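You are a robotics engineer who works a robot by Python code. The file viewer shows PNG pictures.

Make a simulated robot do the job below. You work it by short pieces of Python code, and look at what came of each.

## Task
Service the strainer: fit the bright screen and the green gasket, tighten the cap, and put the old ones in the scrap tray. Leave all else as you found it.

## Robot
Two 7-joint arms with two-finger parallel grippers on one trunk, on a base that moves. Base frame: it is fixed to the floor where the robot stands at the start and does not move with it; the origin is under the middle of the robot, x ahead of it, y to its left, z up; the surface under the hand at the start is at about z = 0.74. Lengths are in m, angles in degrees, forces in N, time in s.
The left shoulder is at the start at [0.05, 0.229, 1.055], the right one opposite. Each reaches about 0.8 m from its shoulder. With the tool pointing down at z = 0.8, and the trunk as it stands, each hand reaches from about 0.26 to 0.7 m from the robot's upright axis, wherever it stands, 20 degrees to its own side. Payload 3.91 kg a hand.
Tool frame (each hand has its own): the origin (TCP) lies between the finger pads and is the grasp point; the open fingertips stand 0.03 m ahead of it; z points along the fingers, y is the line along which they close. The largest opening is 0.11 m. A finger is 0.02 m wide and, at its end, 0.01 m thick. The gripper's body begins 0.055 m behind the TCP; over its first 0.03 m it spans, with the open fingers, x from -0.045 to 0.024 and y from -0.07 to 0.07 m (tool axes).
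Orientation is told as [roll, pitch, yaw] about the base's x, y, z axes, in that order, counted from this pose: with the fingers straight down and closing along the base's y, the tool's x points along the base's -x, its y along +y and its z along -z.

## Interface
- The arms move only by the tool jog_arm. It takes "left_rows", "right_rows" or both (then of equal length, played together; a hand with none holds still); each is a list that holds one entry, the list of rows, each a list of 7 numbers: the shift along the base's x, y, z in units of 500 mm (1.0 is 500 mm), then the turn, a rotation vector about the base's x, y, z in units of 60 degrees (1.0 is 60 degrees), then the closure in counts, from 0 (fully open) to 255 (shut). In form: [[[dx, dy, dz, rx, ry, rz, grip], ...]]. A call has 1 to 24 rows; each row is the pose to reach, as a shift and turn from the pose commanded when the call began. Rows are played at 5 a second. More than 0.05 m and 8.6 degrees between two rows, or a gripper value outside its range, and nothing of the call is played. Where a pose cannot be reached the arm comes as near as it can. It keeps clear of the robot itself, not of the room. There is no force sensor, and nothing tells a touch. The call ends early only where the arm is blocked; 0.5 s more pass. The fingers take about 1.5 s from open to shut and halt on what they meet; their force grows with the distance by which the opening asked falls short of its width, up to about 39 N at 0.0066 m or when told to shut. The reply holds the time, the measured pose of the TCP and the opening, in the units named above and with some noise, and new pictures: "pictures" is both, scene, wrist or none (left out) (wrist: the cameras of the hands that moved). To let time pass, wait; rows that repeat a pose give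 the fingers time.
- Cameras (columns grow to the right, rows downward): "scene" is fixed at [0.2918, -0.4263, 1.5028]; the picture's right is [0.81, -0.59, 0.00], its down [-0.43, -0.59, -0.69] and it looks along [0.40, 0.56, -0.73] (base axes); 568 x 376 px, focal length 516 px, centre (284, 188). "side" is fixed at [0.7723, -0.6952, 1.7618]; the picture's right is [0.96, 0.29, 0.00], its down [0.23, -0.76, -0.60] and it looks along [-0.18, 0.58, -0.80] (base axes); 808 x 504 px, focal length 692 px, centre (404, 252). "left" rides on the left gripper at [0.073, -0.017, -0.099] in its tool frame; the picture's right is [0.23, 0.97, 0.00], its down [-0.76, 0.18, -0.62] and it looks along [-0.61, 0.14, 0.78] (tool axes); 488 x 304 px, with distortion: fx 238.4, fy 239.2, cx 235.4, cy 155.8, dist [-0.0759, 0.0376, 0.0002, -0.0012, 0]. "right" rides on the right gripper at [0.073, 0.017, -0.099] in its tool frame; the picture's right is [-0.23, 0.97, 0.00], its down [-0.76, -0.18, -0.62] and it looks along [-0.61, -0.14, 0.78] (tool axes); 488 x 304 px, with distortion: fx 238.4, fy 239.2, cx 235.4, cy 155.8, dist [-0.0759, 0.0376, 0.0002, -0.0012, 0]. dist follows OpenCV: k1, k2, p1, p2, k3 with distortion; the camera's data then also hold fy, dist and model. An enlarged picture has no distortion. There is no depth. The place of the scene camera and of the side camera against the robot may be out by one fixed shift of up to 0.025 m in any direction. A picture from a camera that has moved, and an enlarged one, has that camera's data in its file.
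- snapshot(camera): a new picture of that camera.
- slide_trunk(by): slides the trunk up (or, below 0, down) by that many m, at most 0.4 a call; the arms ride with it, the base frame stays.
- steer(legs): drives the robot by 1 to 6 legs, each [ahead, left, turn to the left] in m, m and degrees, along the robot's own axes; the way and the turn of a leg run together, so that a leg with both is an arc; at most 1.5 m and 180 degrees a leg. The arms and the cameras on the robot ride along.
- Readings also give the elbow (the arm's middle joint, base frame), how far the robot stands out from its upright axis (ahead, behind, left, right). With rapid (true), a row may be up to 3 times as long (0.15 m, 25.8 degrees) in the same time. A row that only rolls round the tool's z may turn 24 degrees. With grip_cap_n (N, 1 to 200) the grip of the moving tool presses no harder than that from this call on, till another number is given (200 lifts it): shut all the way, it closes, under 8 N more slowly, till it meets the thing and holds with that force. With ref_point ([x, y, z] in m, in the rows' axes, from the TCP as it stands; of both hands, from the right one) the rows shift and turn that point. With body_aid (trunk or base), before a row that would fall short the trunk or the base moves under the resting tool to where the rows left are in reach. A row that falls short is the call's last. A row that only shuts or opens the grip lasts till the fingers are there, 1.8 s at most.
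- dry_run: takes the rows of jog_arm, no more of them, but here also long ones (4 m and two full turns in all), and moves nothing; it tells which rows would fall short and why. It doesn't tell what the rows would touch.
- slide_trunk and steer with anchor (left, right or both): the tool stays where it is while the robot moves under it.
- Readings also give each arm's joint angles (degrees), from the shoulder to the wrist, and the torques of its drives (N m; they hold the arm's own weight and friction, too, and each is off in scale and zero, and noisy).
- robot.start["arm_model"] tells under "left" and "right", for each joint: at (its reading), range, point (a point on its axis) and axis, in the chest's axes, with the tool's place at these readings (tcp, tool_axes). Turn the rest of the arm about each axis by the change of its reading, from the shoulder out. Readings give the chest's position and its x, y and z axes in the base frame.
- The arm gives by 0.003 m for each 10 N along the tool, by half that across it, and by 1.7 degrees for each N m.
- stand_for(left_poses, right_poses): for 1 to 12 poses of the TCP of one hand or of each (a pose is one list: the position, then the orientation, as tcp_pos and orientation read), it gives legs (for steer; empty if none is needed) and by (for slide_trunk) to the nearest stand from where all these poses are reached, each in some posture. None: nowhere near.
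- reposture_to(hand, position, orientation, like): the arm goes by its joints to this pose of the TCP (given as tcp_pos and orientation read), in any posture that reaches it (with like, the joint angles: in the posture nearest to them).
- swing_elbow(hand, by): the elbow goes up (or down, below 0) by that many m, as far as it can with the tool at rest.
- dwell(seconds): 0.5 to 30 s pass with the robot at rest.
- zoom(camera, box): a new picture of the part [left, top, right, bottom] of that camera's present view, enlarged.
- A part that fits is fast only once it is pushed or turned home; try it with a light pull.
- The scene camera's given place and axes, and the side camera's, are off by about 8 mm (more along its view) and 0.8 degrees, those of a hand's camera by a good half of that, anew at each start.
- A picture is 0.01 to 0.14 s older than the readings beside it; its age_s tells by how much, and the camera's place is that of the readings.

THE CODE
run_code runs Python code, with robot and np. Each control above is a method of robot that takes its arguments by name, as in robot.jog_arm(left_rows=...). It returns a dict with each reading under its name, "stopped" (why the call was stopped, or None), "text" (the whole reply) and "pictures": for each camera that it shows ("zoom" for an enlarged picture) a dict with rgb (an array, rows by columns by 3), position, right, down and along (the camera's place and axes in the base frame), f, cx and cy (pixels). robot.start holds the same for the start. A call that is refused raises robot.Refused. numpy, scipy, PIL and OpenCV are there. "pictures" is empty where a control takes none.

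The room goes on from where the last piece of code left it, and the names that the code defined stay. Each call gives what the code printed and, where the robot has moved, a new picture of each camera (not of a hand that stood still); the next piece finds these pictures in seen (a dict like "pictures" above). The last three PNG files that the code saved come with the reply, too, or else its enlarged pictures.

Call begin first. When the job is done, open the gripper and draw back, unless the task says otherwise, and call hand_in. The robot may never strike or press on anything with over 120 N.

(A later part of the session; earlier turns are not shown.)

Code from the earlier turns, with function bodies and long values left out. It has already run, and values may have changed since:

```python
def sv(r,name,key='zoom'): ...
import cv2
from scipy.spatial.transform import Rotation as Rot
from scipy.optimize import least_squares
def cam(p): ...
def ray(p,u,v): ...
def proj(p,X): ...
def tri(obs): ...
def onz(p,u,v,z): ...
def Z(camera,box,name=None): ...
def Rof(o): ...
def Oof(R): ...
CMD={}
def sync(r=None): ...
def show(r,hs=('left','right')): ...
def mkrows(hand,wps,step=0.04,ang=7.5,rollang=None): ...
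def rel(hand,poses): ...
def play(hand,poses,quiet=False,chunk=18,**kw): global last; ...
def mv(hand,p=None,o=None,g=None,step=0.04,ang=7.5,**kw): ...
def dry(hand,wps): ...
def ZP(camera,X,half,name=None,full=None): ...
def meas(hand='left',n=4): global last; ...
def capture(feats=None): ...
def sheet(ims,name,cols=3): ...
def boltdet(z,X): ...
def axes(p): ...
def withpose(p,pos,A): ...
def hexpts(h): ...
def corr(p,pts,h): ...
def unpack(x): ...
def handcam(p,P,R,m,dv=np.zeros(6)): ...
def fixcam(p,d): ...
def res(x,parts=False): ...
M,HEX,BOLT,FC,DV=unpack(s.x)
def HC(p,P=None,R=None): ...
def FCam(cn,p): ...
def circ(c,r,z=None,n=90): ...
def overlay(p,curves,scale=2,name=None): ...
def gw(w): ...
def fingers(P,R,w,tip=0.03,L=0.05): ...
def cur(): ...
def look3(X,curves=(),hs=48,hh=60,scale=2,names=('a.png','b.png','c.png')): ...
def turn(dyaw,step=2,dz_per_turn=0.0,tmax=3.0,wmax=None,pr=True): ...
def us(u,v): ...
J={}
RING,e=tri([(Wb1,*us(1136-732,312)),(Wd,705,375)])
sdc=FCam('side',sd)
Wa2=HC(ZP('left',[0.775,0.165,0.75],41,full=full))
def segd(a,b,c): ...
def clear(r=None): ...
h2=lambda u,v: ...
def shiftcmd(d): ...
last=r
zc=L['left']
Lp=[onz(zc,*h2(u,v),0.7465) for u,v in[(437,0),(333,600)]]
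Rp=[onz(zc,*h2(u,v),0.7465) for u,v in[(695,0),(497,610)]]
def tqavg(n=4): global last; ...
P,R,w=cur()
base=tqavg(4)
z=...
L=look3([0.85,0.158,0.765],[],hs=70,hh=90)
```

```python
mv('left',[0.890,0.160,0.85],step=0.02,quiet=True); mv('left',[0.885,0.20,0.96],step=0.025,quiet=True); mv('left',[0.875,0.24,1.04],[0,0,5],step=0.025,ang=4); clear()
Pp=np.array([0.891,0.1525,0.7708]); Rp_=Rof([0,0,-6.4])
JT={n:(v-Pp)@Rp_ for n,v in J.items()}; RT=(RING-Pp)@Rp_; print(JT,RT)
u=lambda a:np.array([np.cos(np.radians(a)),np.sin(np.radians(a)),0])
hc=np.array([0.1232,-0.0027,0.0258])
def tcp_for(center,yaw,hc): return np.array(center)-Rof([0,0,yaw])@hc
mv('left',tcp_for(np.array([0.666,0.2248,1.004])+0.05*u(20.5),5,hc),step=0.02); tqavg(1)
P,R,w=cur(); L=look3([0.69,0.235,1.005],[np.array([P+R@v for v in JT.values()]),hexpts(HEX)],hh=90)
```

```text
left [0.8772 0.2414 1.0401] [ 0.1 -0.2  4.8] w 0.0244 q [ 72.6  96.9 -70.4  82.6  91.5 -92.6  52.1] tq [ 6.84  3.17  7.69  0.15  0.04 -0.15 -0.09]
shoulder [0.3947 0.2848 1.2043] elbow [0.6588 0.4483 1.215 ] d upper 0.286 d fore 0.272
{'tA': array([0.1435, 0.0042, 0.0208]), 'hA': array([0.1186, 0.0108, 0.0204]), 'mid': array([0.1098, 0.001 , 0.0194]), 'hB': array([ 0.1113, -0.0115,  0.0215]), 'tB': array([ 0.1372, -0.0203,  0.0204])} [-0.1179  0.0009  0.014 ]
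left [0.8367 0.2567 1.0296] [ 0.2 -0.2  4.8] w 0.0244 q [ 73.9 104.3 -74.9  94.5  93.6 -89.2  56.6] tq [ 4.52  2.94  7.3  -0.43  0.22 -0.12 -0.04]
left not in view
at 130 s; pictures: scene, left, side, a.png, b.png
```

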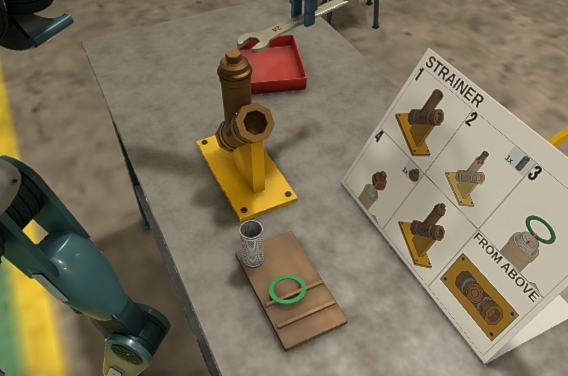

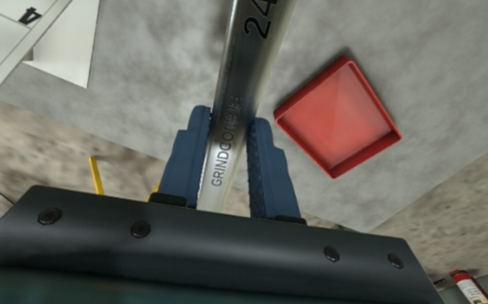

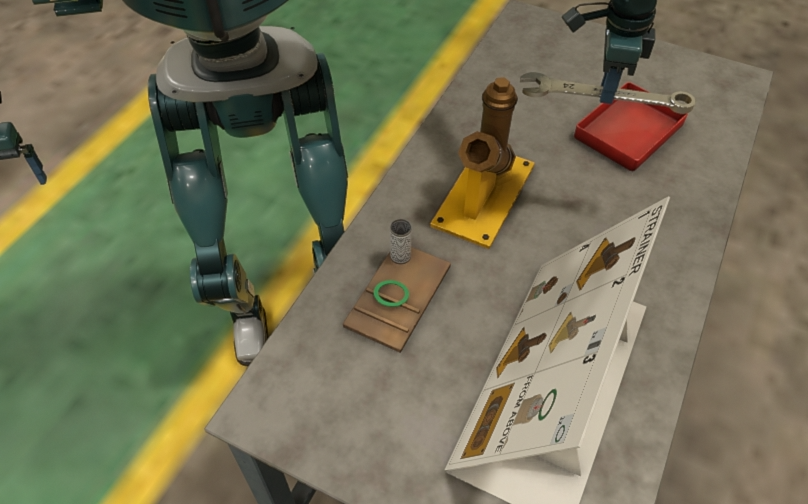

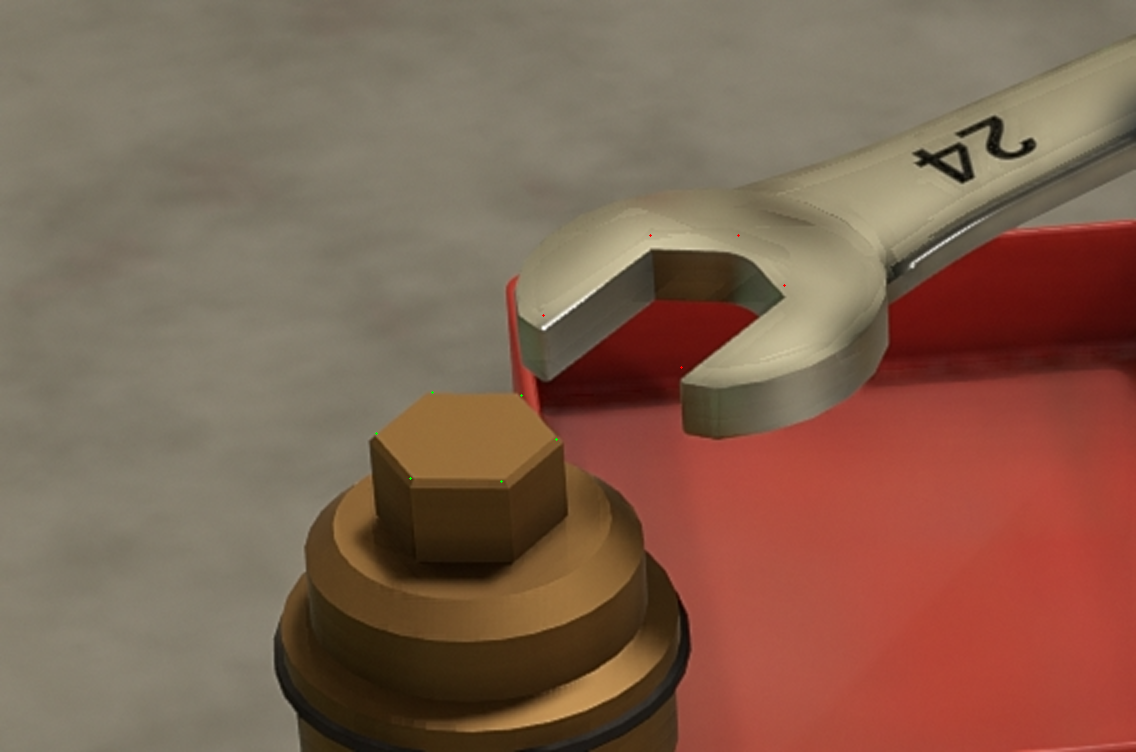

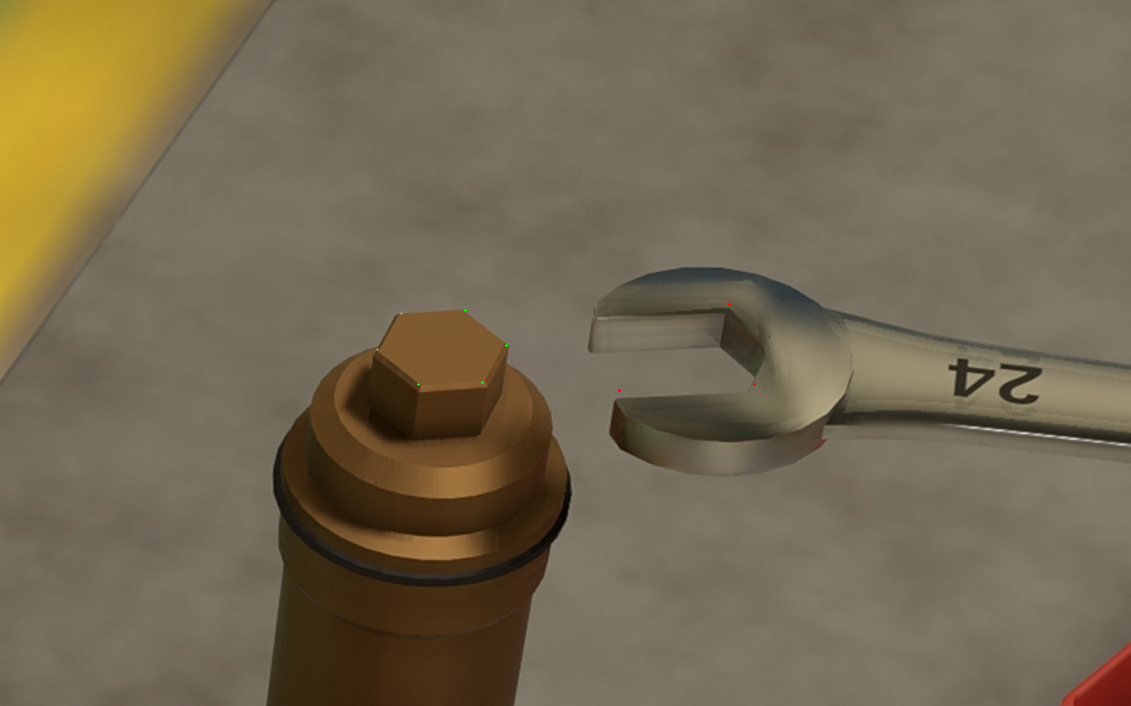

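```python
s2=lambda u,v:((u+.5)/2-.5,(v+.5)/2-.5); s14=lambda u,v:((u+.5)/1.4-.5,(v+.5)/1.4-.5)
def T2(L,a,b): return tri([(L['scene'],*s2(*a)),(L['side'],*s14(*b))])
K={}
for n,a,b in [('tA',(545,329),(594,318)),('hA',(652,250),(725,312)),('hB',(784,297),(748,392)),('tB',(682,379),(618,398)),('tAb',(547,379),(590,352)),('hAb',(654,299),(720,346))]:
    K[n],e=T2(L,a,b); print(n,K[n],e)
for n,a,b in [('c',(410,479),(378,350)),('d',(502,481),(419,384)),('e',(556,439),(483,382))]: print(T2(L,a,b))
print(hexpts(HEX))
for a,b in(('tA','hA'),('tB','hB')): d=K[b]-K[a]; print(np.degrees(np.arctan2(d[1],d[0])),np.linalg.norm(d))
n_=u(110.5); print({k:round(float((v-[0.666,0.2248,0])@n_),4) for k,v in K.items()},{k:round(float((v-[0.666,0.2248,0])@u(20.5)),4) for k,v in K.items()})
zs=FCam('side',ZP('side',P+R@RT,68,full=sdc)); overlay(zs,[circ(P+R@RT,0.019)],1.4,'a.png'); print(P+R@RT)
```

```text
tA [0.6929 0.2467 1.0072] [0.0001, 0.0001]
hA [0.7177 0.2564 1.007 ] [0.0002, 0.0002]
hB [0.7265 0.2342 1.0065] [0.0001, 0.0001]
tB [0.7022 0.2246 1.0065] [0.0, 0.0]
tAb [0.6932 0.2475 0.9983] [0.0001, 0.0001]
hAb [0.718  0.2569 0.9984] [0.0001, 0.0001]
(array([0.6542, 0.2206, 1.0099]), [0.0, 0.0])
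(array([0.6642, 0.2124, 1.0101]), [0.0001, 0.0001])
(array([0.6761, 0.217 , 1.01  ]), [0.0, 0.0])
[[0.678  0.2293 1.0103]
 [0.6681 0.2375 1.0103]
 [0.6561 0.233  1.0103]
 [0.654  0.2203 1.0103]
 [0.6639 0.2122 1.0103]
 [0.6759 0.2167 1.0103]]
21.279146016384356 0.026591017893551727
21.662013435297233 0.026116457867356085
{'tA': 0.0111, 'hA': 0.0115, 'hB': -0.0123, 'tB': -0.0129, 'tAb': 0.0118, 'hAb': 0.0119} {'tA': 0.0329, 'hA': 0.0595, 'hB': 0.06, 'tB': 0.0339, 'tAb': 0.0335, 'hAb': 0.0599}
[0.9545 0.267  1.0156]
at 130 s; pictures: a.png
```

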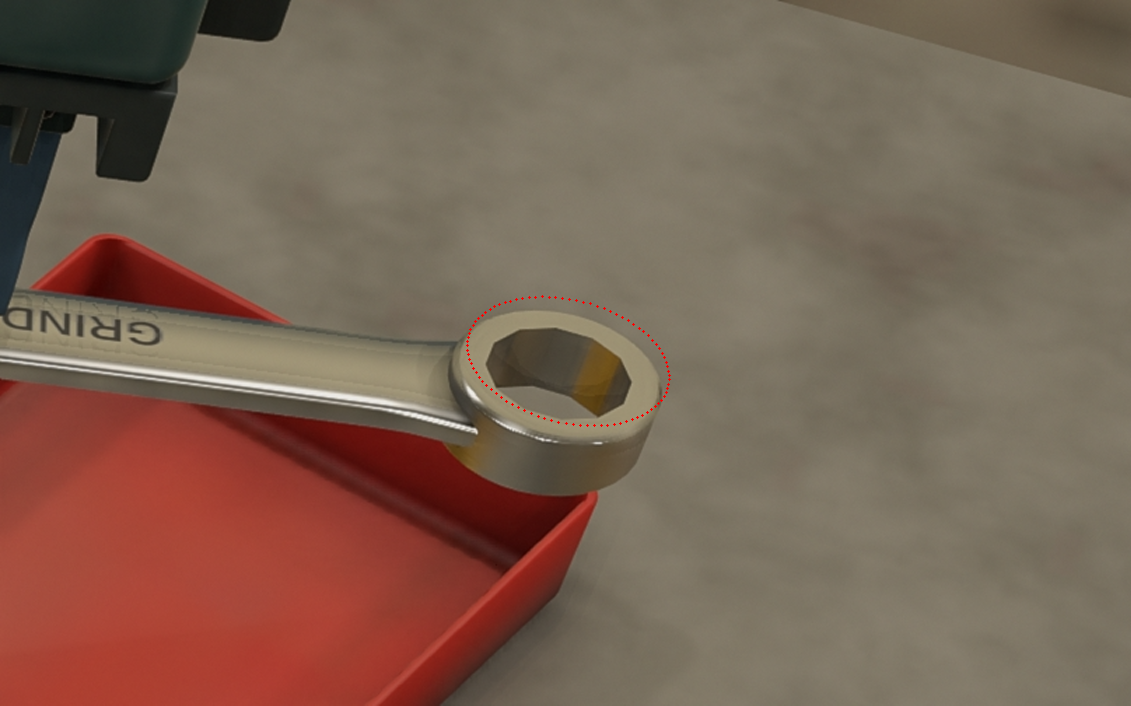

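```python
C3=np.array([0.666,0.2248,1.0032])
cn=np.array([0.666,0.2248,1.0027])+0.0526*u(20.5)-0.0004*n_
hc=(cn-CMD['left'][0])@CMD['left'][1]; print(hc); JOFF=21.4-5
def wpose(jaw,back=0.0,lat=0.0,dz=0.0): 
    R=Rof([0,0,jaw-JOFF]); return C3+back*u(jaw)+lat*u(jaw+90)+[0,0,dz]-R@hc,R
mv('left',*wpose(20.6,0.04),step=0.006); base=tqavg(3)
mv('left',*wpose(20.6,0.029),step=0.004); print(tqavg(3)-base)
L=look3([0.68,0.23,1.005],[],hh=90)
```

```text
[ 0.1206 -0.0024  0.0271]
left [0.8246 0.2518 1.0304] [-0.2  0.1  4.3] w 0.0244 q [ 73.9 105.2 -74.8  97.6  94.3 -88.9  58.4] tq [ 4.02  3.59  7.31 -0.09  0.15  0.05 -0.02]
left [0.8144 0.247  1.0304] [-0.2  0.1  4.3] w 0.0244 q [ 73.7 105.8 -74.7 100.2  94.4 -88.6  60.3] tq [ 3.96  4.01  7.61 -0.09  0.08  0.1   0.02]
[-0.1167  0.     -0.2033  0.08   -0.0233  0.02    0.0133]
left not in view
at 135 s; pictures: scene, left, side, a.png, b.png
```

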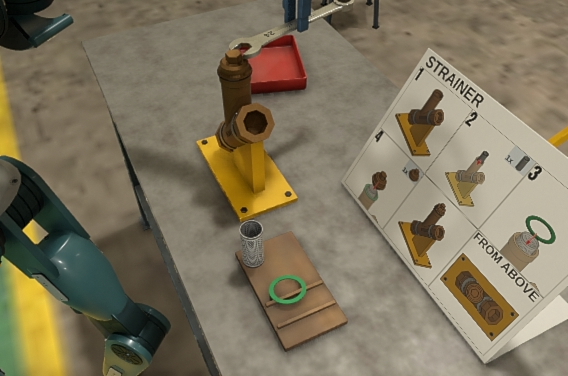

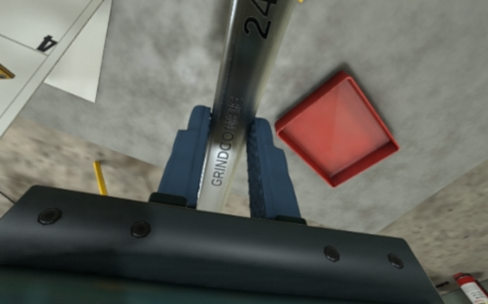

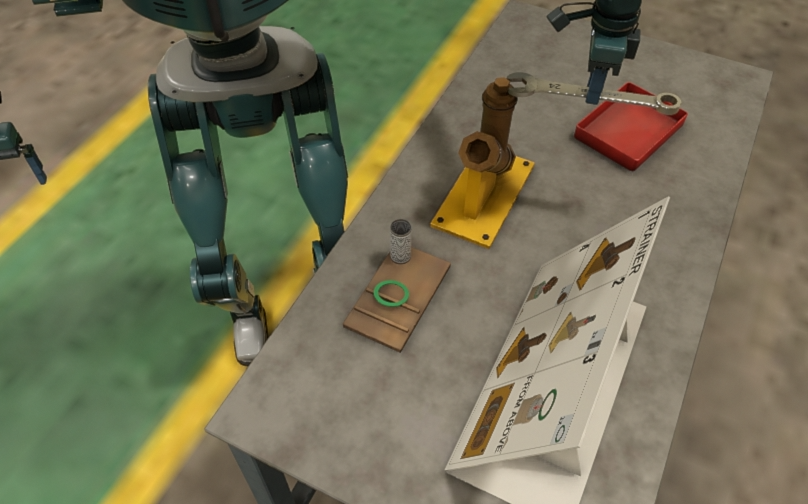

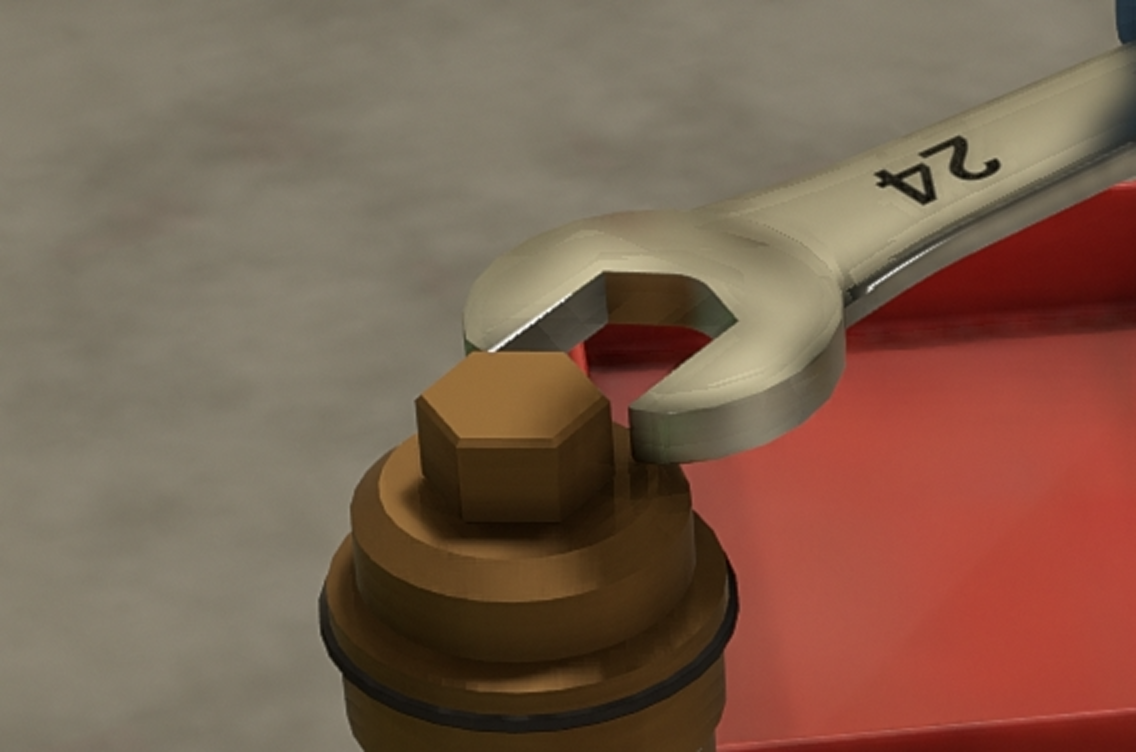

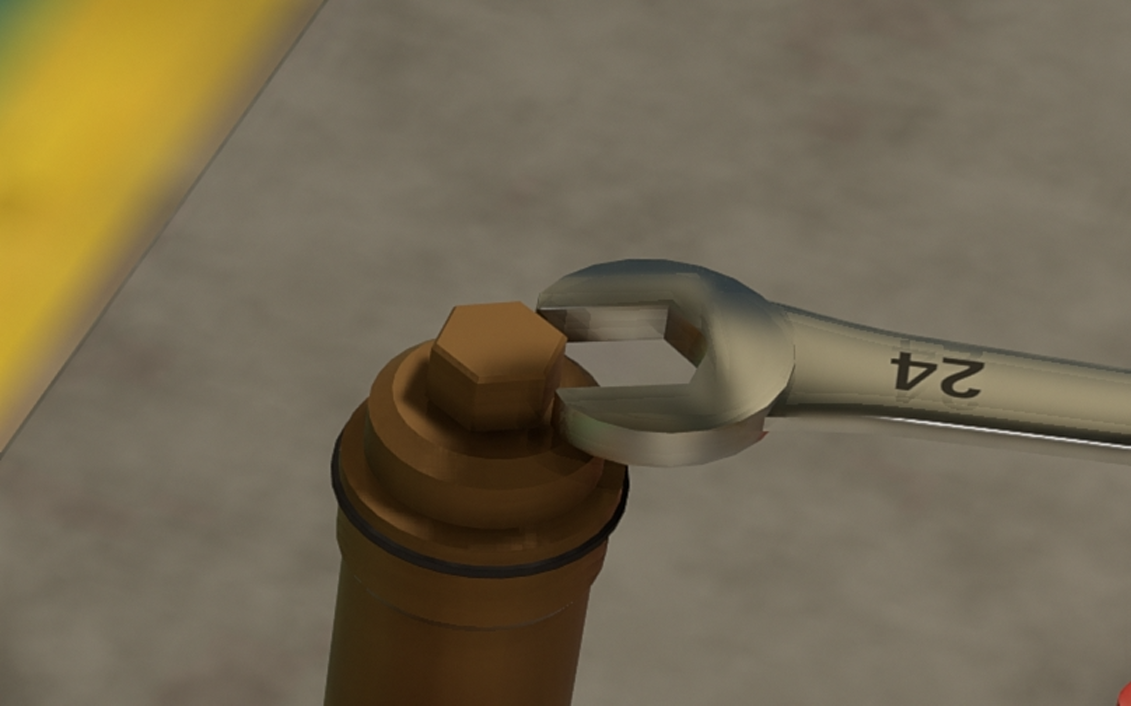

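```python
AM=robot.start['arm_model']['left']
def jac(r=None):
    r=r or last; q=np.radians(np.array(r['left_joint angles'])-AM['at']); Rm=np.eye(3); t=np.zeros(3); ax=[];pt=[]
    for i in range(7):
        a=Rm@np.array(AM['axis'][i]); p=Rm@np.array(AM['point'][i])+t; ax.append(a); pt.append(p)
        Q=Rot.from_rotvec(a/np.linalg.norm(a)*q[i]).as_matrix(); Rm=Q@Rm; t=Q@(t-p)+p
    tcp=Rm@np.array(AM['tcp'])+t
    hd=np.radians(r['robot x, y, heading'][2]); A=Rot.from_euler('z',hd).as_matrix()
    Jm=np.array([np.concatenate([A@np.cross(a,tcp-p),A@a]) for a,p in zip(ax,pt)])
    return Jm,A@tcp+np.array(r['chest position'])
def force(dt,r=None):
    "force and moment that the hand exerts, at the TCP"
    Jm,_=jac(r); W=1/np.array([.35,.35,.25,.25,.05,.05,.04])
    A=np.vstack([Jm*W[:,None],np.diag([1/50]*3+[1/1.,1/1.,1/5])]); b=np.concatenate([dt*W,np.zeros(6)])
    return np.linalg.lstsq(A,b,rcond=None)[0]
print(jac()[1],last['left_tcp_pos'])
K={}
for n,a,b in [('hA',(605,272),(669,306)),('hB',(737,320),(691,385)),('tB',(632,404),(558,390))]:
    K[n],e=T2(L,a,b); print(n,K[n],e)
print({k:round(float((v-[0.666,0.2248,0])@n_),4) for k,v in K.items()},{k:round(float((v-[0.666,0.2248,0])@u(20.5)),4) for k,v in K.items()})
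base=tqavg(4)
for b in(0.027,0.025,0.023,0.021,0.018):
    mv('left',*wpose(20.6,b),quiet=True); f=force(tqavg(2)-base); print(b,f.round(2))
    if np.linalg.norm(f[:2])>6: break
L=look3([0.68,0.23,1.005],[],hh=90)
```

```text
[0.8146 0.247  1.0297] [0.8147, 0.247, 1.0304]
hA [0.696  0.248  1.0079] [0.0, 0.0]
hB [0.7048 0.2264 1.0072] [0.0003, 0.0003]
tB [0.6801 0.2158 1.0081] [0.0001, 0.0001]
{'hA': 0.0112, 'hB': -0.0121, 'tB': -0.0134} {'hA': 0.0363, 'hB': 0.0369, 'tB': 0.01}
0.027 [ 0.87 -0.79  0.66  0.13  0.18  0.03]
0.025 [ 0.87 -1.73  0.38  0.14  0.04  0.08]
0.023 [-1.8  -2.62  0.27  0.22 -0.23  0.13]
0.021 [-5.88 -2.17  0.11  0.11 -0.55  0.14]
left not in view
at 143 s; pictures: scene, left, side, a.png, b.png
```

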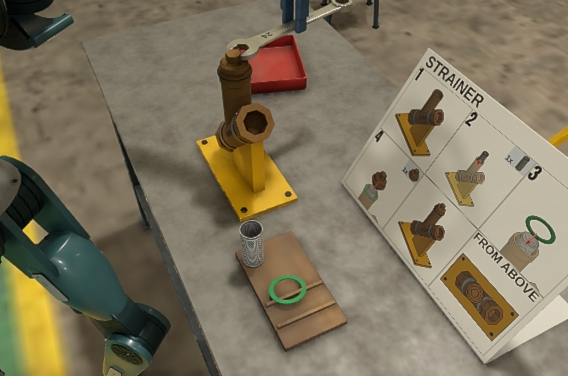

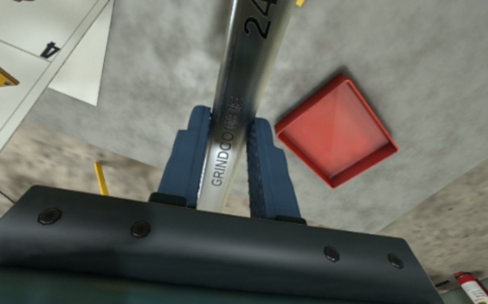

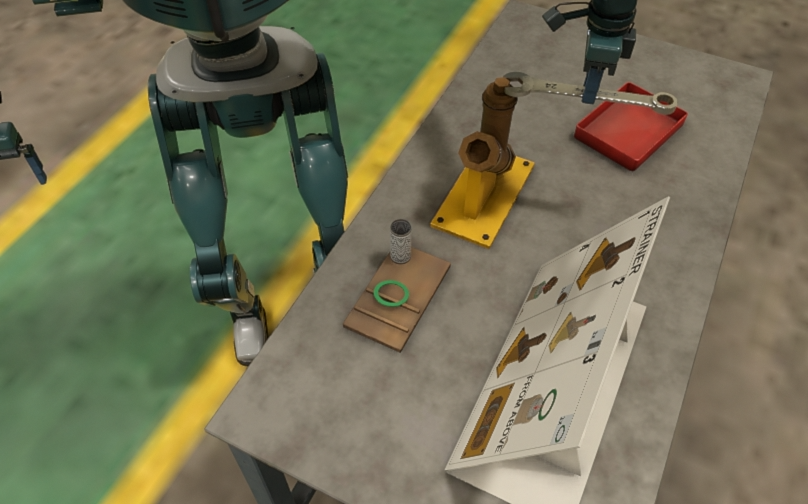

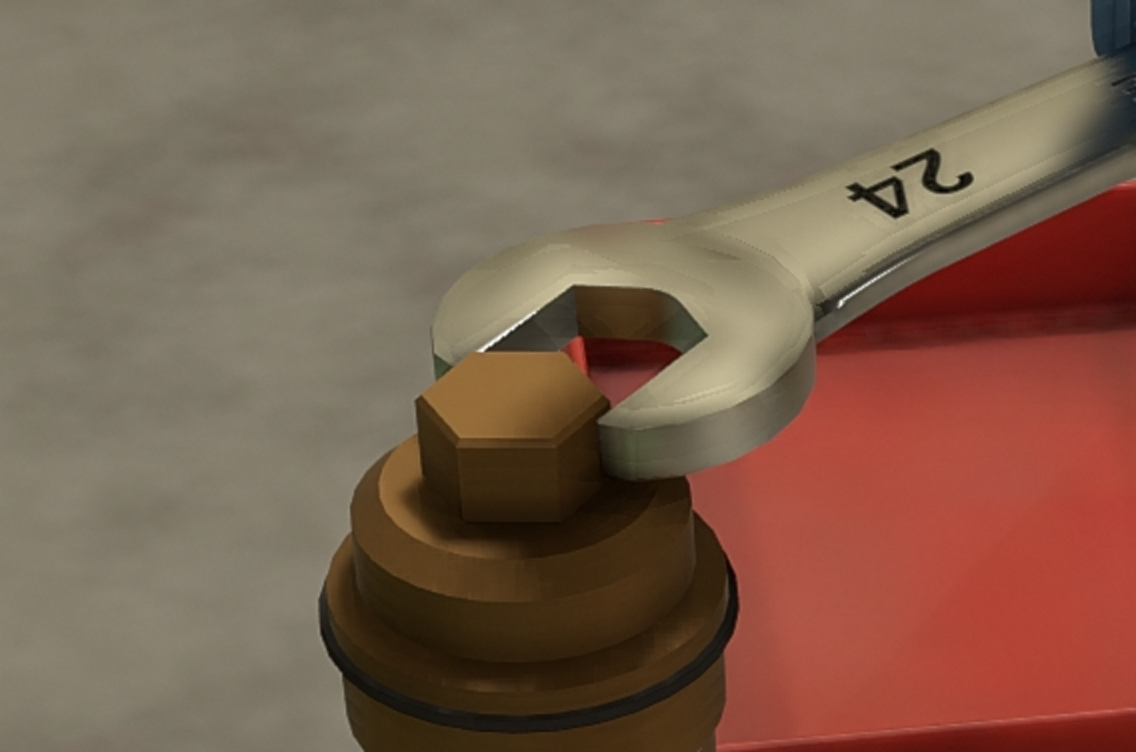

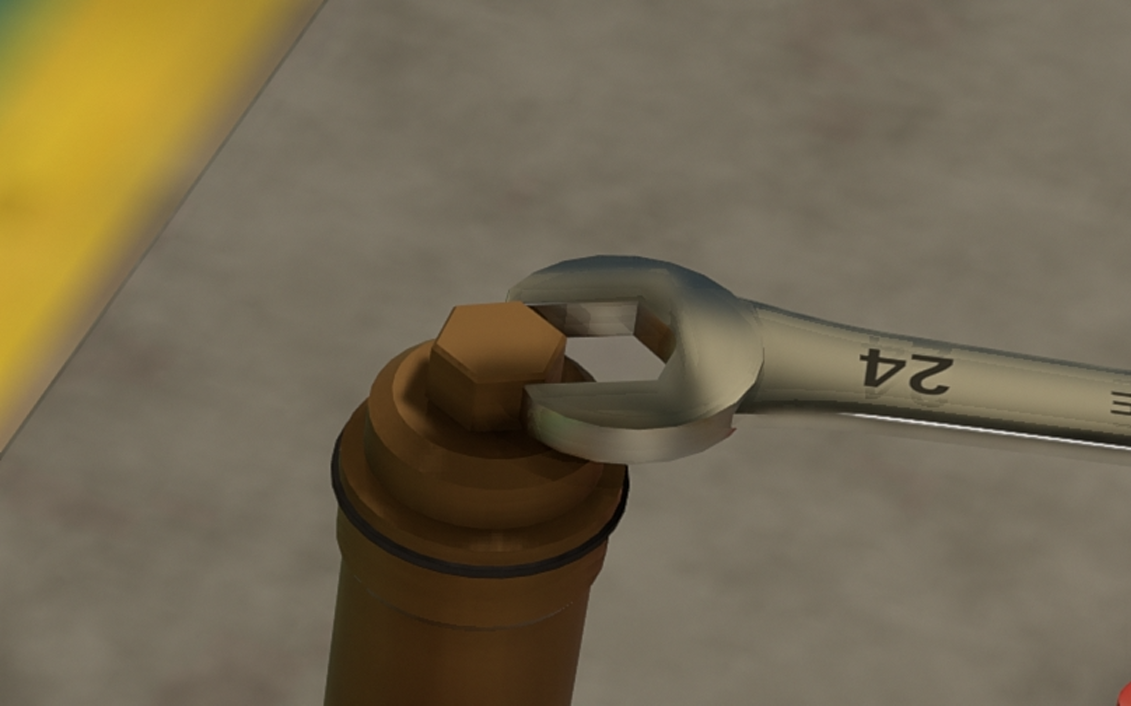

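```python
mv('left',*wpose(20.8,0.021,0.0005),quiet=True); t=tqavg(3); print((t-base).round(2),force(t-base).round(2))
for b in(0.018,0.015,0.011,0.007,0.004,0.002):
    mv('left',*wpose(20.8,b,0.0005),quiet=True); t=tqavg(2); f=force(t-base); print(b,(t-base).round(2),f.round(2),last['left_tcp_pos'])
    if np.linalg.norm(f[:2])>10: break
L=look3([0.68,0.23,1.005],[],hh=90)
```

```text
[-0.28 -0.86 -0.01  1.18  0.47  0.09  0.15] [-3.98 -1.83 -0.59  0.02 -0.41  0.15]
0.018 [-1.11 -1.64 -0.65  3.67  1.19 -0.31  0.24] [-13.56  -2.55  -1.72   0.12  -1.41   0.23] [0.8075, 0.2458, 1.0304]
left not in view
at 146 s; pictures: scene, side, a.png, b.png
```

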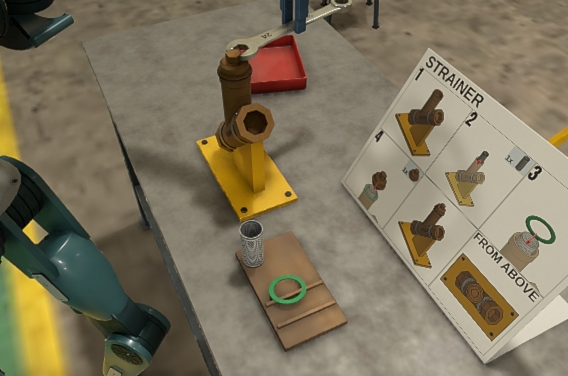

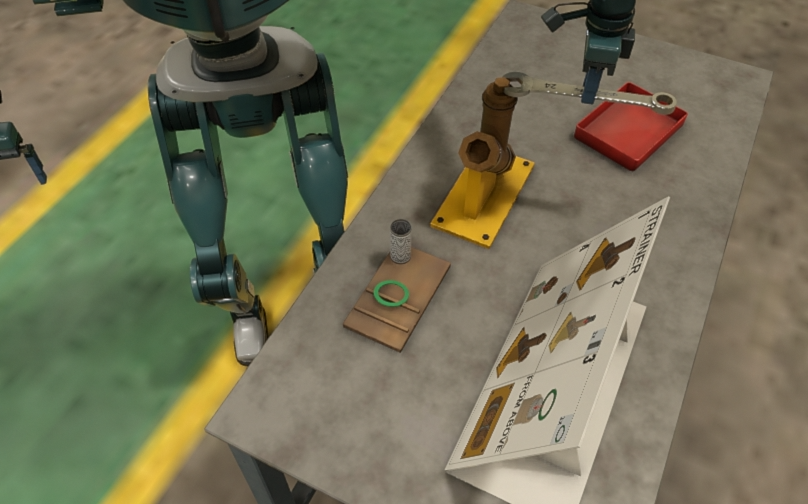

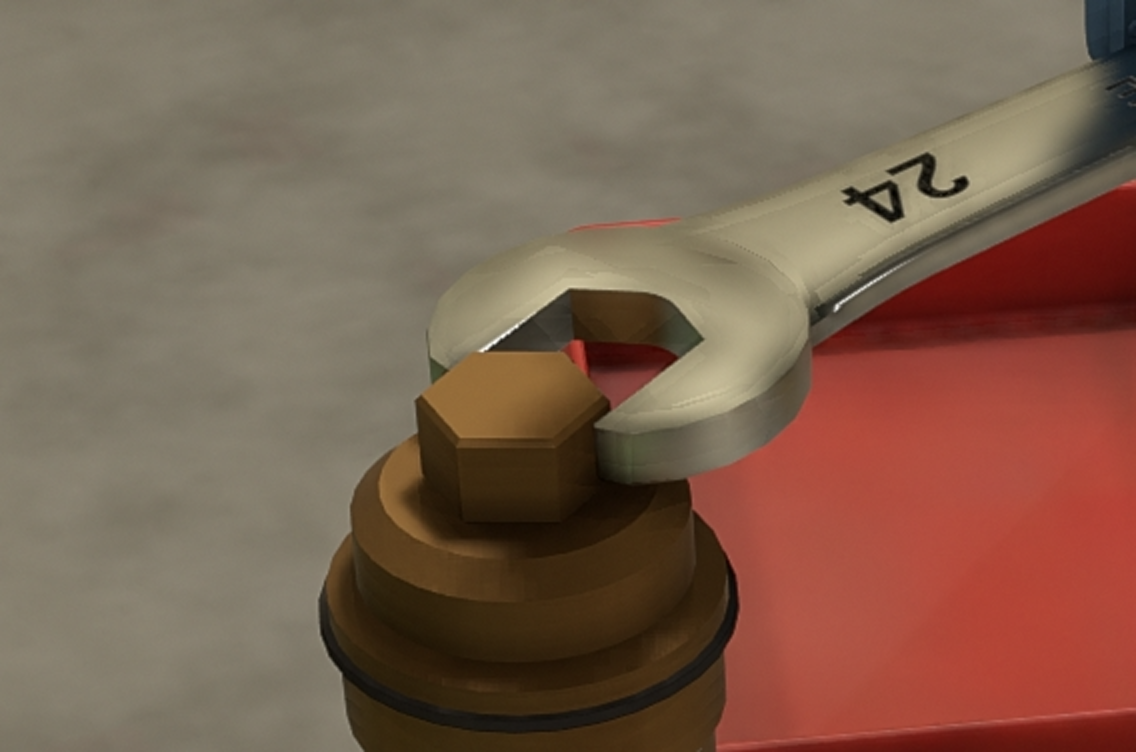

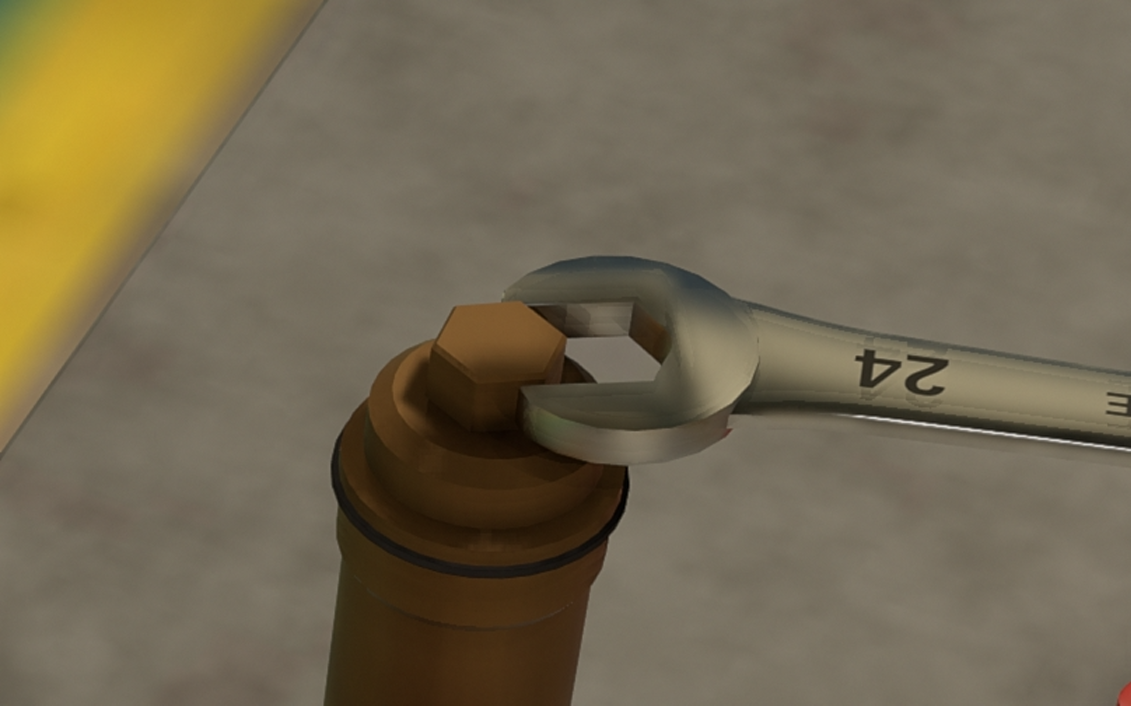

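```python
mv('left',*wpose(20.8,0.05,0.0005),step=0.006); tqavg(1)
L=look3([0.705,0.24,1.005],[],hh=90)
def crop(p,X,half,scale,name=None,curves=()):
    u_,v_=proj(p,X)[0]; l,t=int(u_-half),int(v_-half*0.75); l=max(l,0);t=max(t,0)
    q=dict(p); q['rgb']=p['rgb'][t:t+int(1.5*half),l:l+2*half]; q['cx']=p['cx']-l; q['cy']=p['cy']-t
    q['rgb']=cv2.resize(q['rgb'],None,fx=scale,fy=scale,interpolation=cv2.INTER_CUBIC); q['f']=p['f']*scale; q['cx']=(q['cx']+.5)*scale-.5; q['cy']=(q['cy']+.5)*scale-.5
    if name: overlay(q,curves,1,name)
    return q
ca=crop(L['scene'],[0.712,0.242,1.003],110,5,'a.png'); cb=crop(L['side'],[0.712,0.242,1.003],110,5,'b.png')
for nme,a in dict(tA=(550,155),hA=(574,332),hB=(424,340),tB=(390,163)).items(): print(nme,onz(Wa2,*h2(*a),0.749))
```

```text
left [0.8335 0.2542 1.031 ] [-0.1  0.   4.5] w 0.0244 q [ 72.9 104.6 -74.   95.3  94.2 -88.9  57. ] tq [ 4.3   3.24  7.79 -0.43  0.06 -0.04 -0.03]
left not in view
tA [0.7495 0.173  0.749 ]
hA [0.7756 0.177  0.749 ]
hB [0.7799 0.1525 0.749 ]
tB [0.7538 0.1478 0.749 ]
at 149 s; pictures: scene, left, side, a.png, b.png
```

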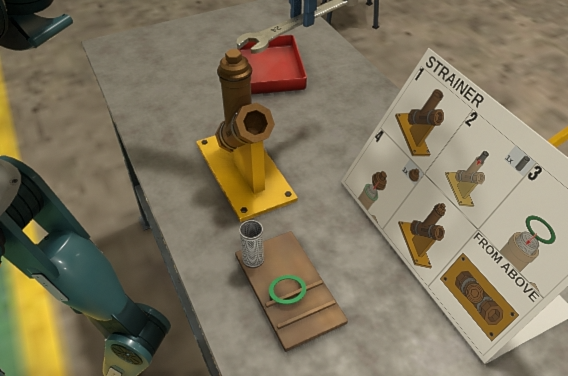

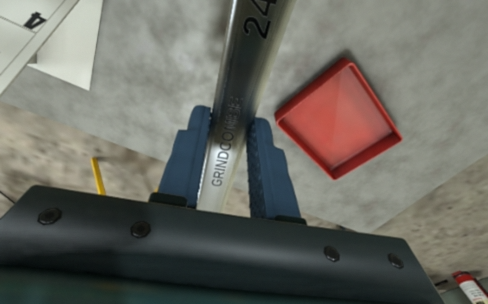

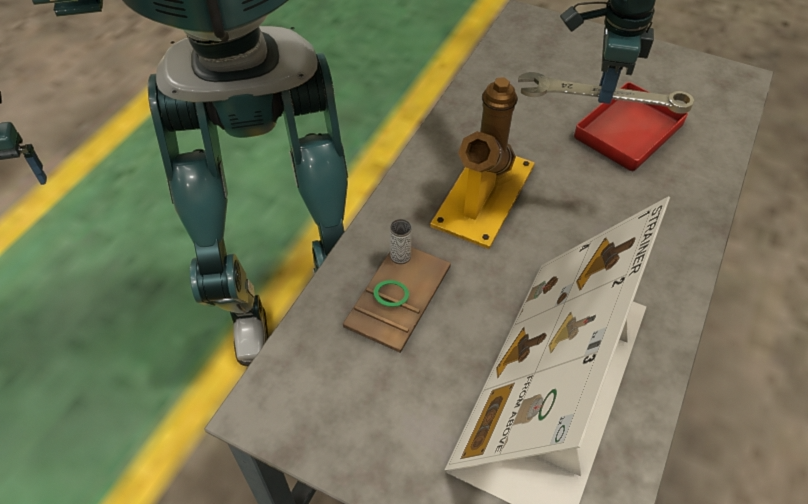

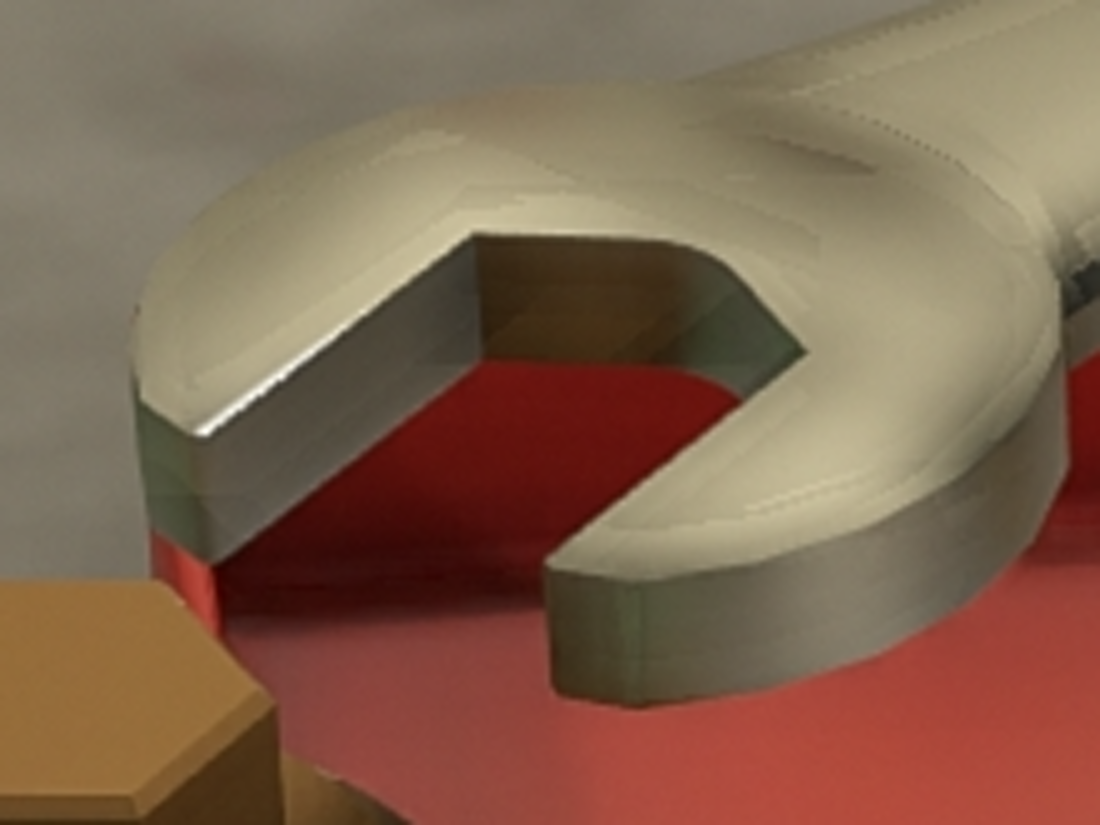

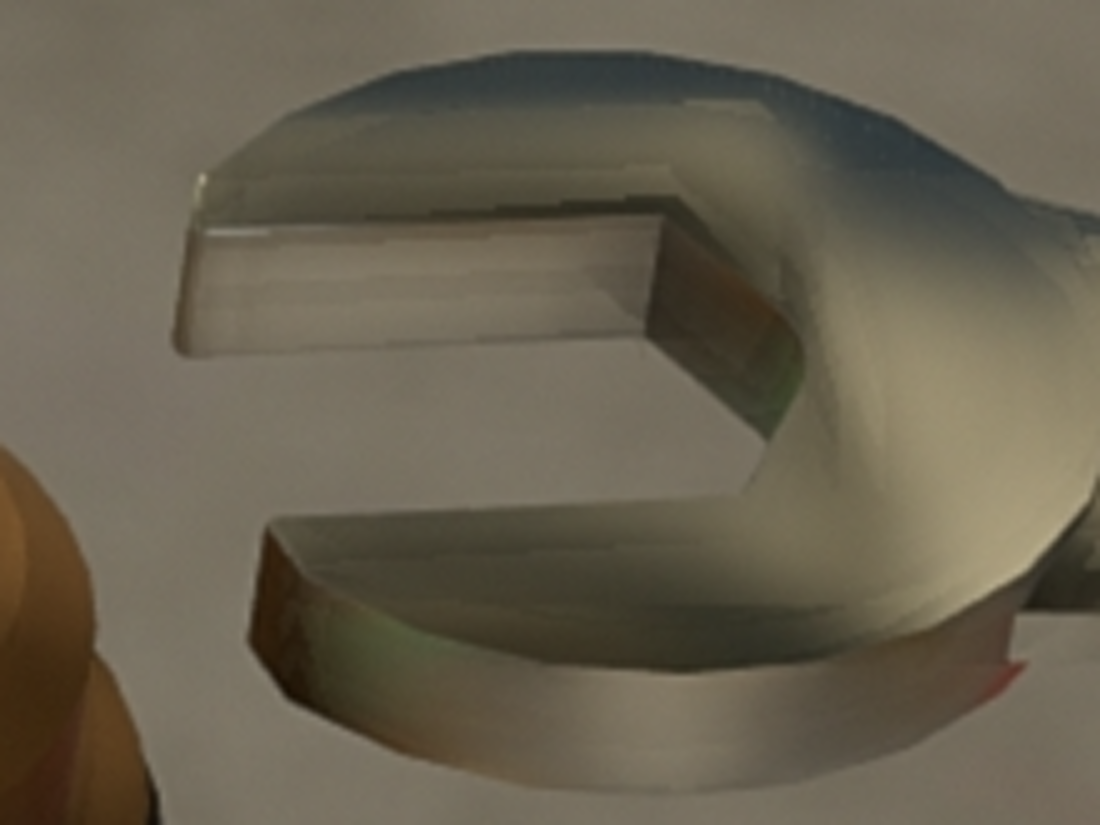

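```python
def jawmodel(g1,g2,l,th):
    # x along the jaw (mouth -> throat), y toward A, z up; origin = hex centre when fully on
    d={}
    for s,n in((1,'A'),(-1,'B')):
        for zz,sf in((th/2,''),(-th/2,'b')):
            d['h'+n+sf]=np.array([0.0072,s*g2/2,zz]); d['t'+n+sf]=np.array([0.0072-l,s*g1/2,zz])
    return d
def fitjaw(obs,x0,free=True):
    def f(x):
        Rm=Rot.from_euler('xyz',x[3:6],degrees=True).as_matrix(); m=jawmodel(*(x[6:10] if free else JM)); o=[]
        for p,pts in obs:
            for n,uv in pts.items(): o+=list(proj(p,x[:3]+Rm@m[n])[0]-uv)
        return np.array(o)
    s=least_squares(f,np.array(list(x0)+([0.0245,0.024,0.0265,0.009] if free else [])),x_scale=[1e-3]*3+[1]*3+([1e-3]*4 if free else []))
    sg=np.std(s.fun); print(s.x,'rms',sg,'sd',np.sqrt(np.diag(np.linalg.inv(s.jac.T@s.jac)))*sg); return s.x
x=fitjaw([(ca,dict(tA=(203,437),tAb=(211,566),hA=(473,234),hAb=(483,360),hB=(807,351),tB=(546,561),tBb=(552,688))),
          (cb,dict(tA=(200,233),tAb=(184,357),hA=(665,213),hAb=(645,336),hB=(743,495),tB=(270,519),tBb=(248,641)))],[0.712,0.242,1.003,0,0,20])
print((x[:3]-C3)@u(20.5),(x[:3]-C3)@n_,CMD['left'][0],Oof(CMD['left'][1]))
```

```text
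[ 0.7126  0.241   1.0035 -0.3484 -0.898  20.3072  0.0247  0.0244  0.0263
  0.0085] rms 1.6437725764491589 sd [0.     0.0001 0.0001 0.2364 0.1653 0.1671 0.0001 0.0002 0.0001 0.0001]
0.049356244013845044 -0.0011500016789643304 [0.8326 0.2547 1.0303] [0.  0.  4.4]
at 149 s; pictures: none, as the robot has not moved
```

```python
JM=x[6:10]
def setwrench(x):
    global hc,RW
    p,R=CMD['left']; hc=(x[:3]-p)@R; RW=R.T@Rot.from_euler('xyz',x[3:6],degrees=True).as_matrix()
def wpose(jaw,back=0.0,lat=0.0,dz=0.0): 
    R=Rot.from_euler('z',jaw,degrees=True).as_matrix()@RW.T; return C3+back*u(jaw)+lat*u(jaw+90)+[0,0,dz]-R@hc,R
setwrench(x)
mv('left',*wpose(20.5,0.04),step=0.006,quiet=True); mv('left',*wpose(20.5,0.030),step=0.004); base=tqavg(4)
def jawcurves(jaw,back,lat=0):
    m=jawmodel(*JM); Rm=Rot.from_euler('z',jaw,degrees=True).as_matrix(); c=C3+back*u(jaw)+lat*u(jaw+90)
    ln=lambda a,b:np.linspace(c+Rm@m[a],c+Rm@m[b],12)
    return [np.vstack([ln('tA','hA'),ln('tB','hB'),ln('hA','hAb'),ln('tB','tBb')])]
L=look3([0.685,0.232,1.005],[],hh=90)
ca=crop(L['scene'],[0.685,0.232,1.003],110,5,'a.png',jawcurves(20.5,0.03)); cb=crop(L['side'],[0.685,0.232,1.003],110,5,'b.png',jawcurves(20.5,0.03))
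```

```text
left [0.8159 0.2504 1.0286] [0.1 1.  4.6] w 0.0244 q [ 72.5 105.8 -74.2  99.4  95.1 -88.6  60. ] tq [ 4.77  3.66  7.87  0.11  0.19 -0.13  0.02]
left not in view
at 152 s; pictures: scene, left, side, a.png, b.png
```

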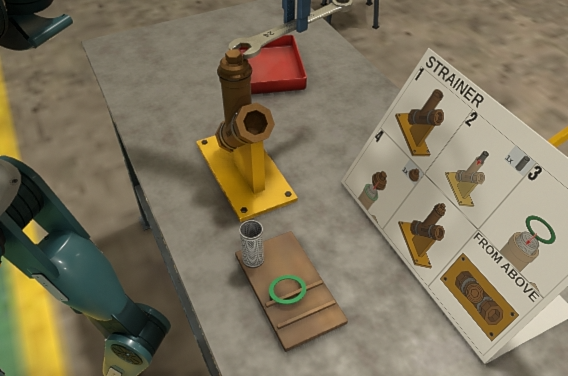

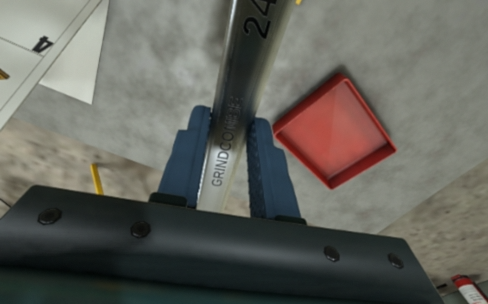

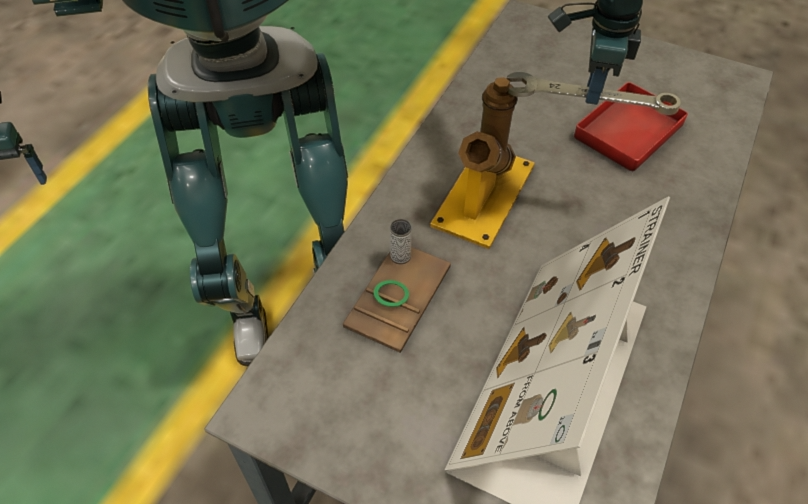

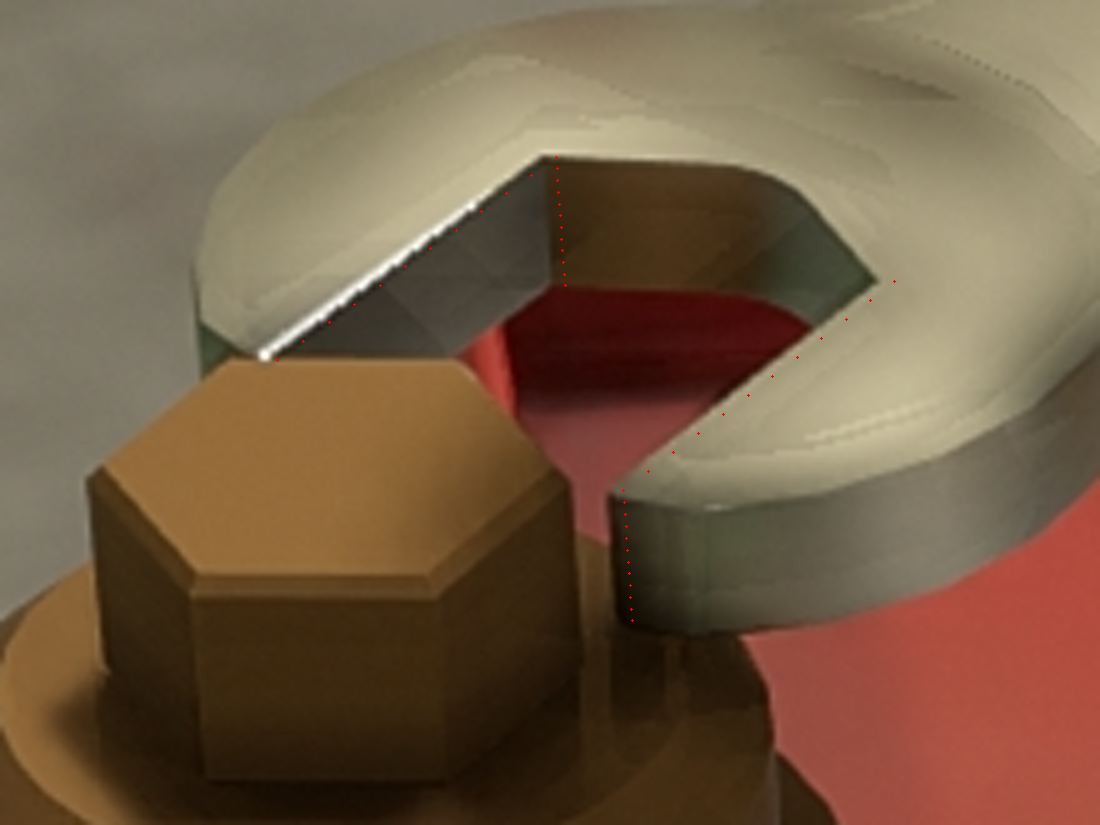

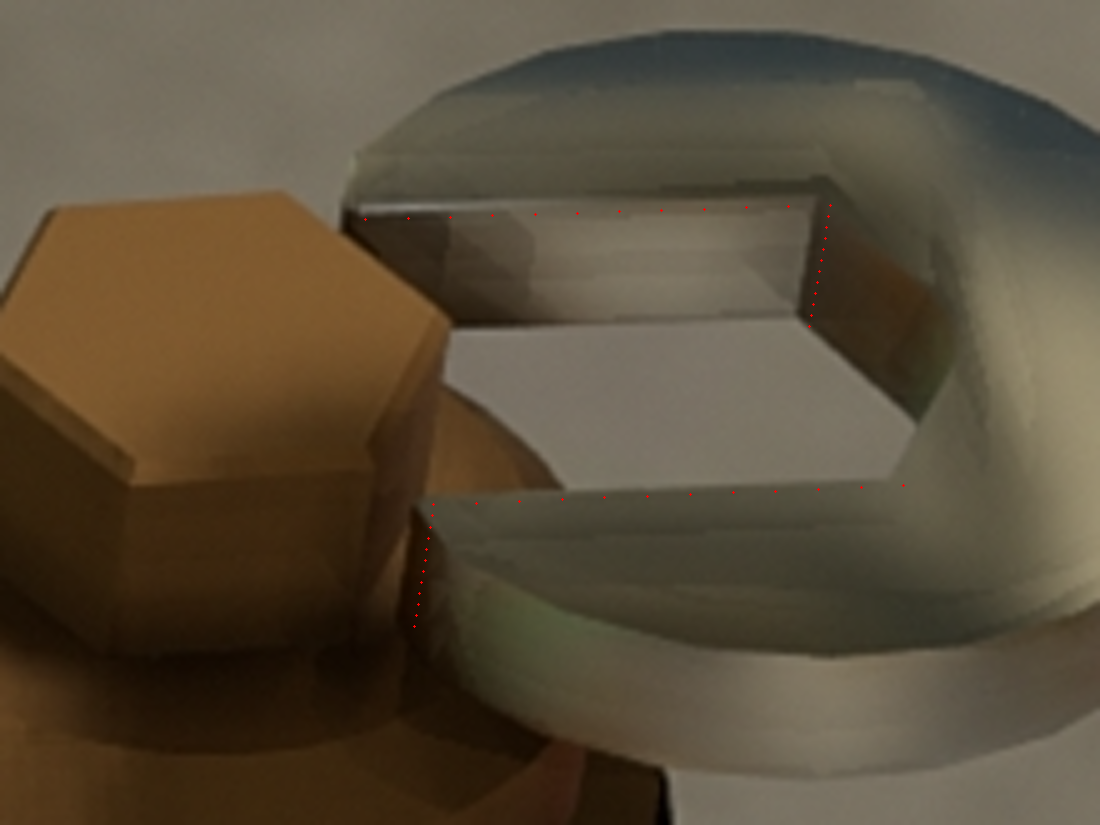

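```python
x=fitjaw([(ca,dict(tA=(264,360),hA=(543,155),hAb=(551,284),hB=(879,281),tB=(608,492),tBb=(615,620))),
          (cb,dict(tA=(347,208),hA=(817,196),hAb=(798,314),hB=(888,477),tB=(418,497)))],[0.69,0.235,1.003,0,0,20],False)
print((x[:3]-C3)@u(20.5),(x[:3]-C3)@n_)
# hex shoulder corners (below chamfer)
for a,b in[((195,598),(-999,0)),((439,599),(131,486)),((571,483),(370,470))]:
    if b[0]>0: X,e=tri([(ca,*a),(cb,*b)]); print(X,e,(X-C3)@u(20.5),(X-C3)@n_)
```

```text
[ 0.6932  0.2354  1.0035  0.2168 -0.2374 20.3317] rms 1.4277653250774631 sd [0.     0.0001 0.0001 0.1327 0.1302 0.0963]
0.02919321728661156 0.00041758990506604615
[0.6646 0.211  1.0094] [0.0, 0.0] -0.006146009208264193 -0.012427361712965315
[0.6769 0.2165 1.0094] [0.0001, 0.0001] 0.0073131886652085705 -0.011609216651978827
at 152 s; pictures: none, as the robot has not moved
```

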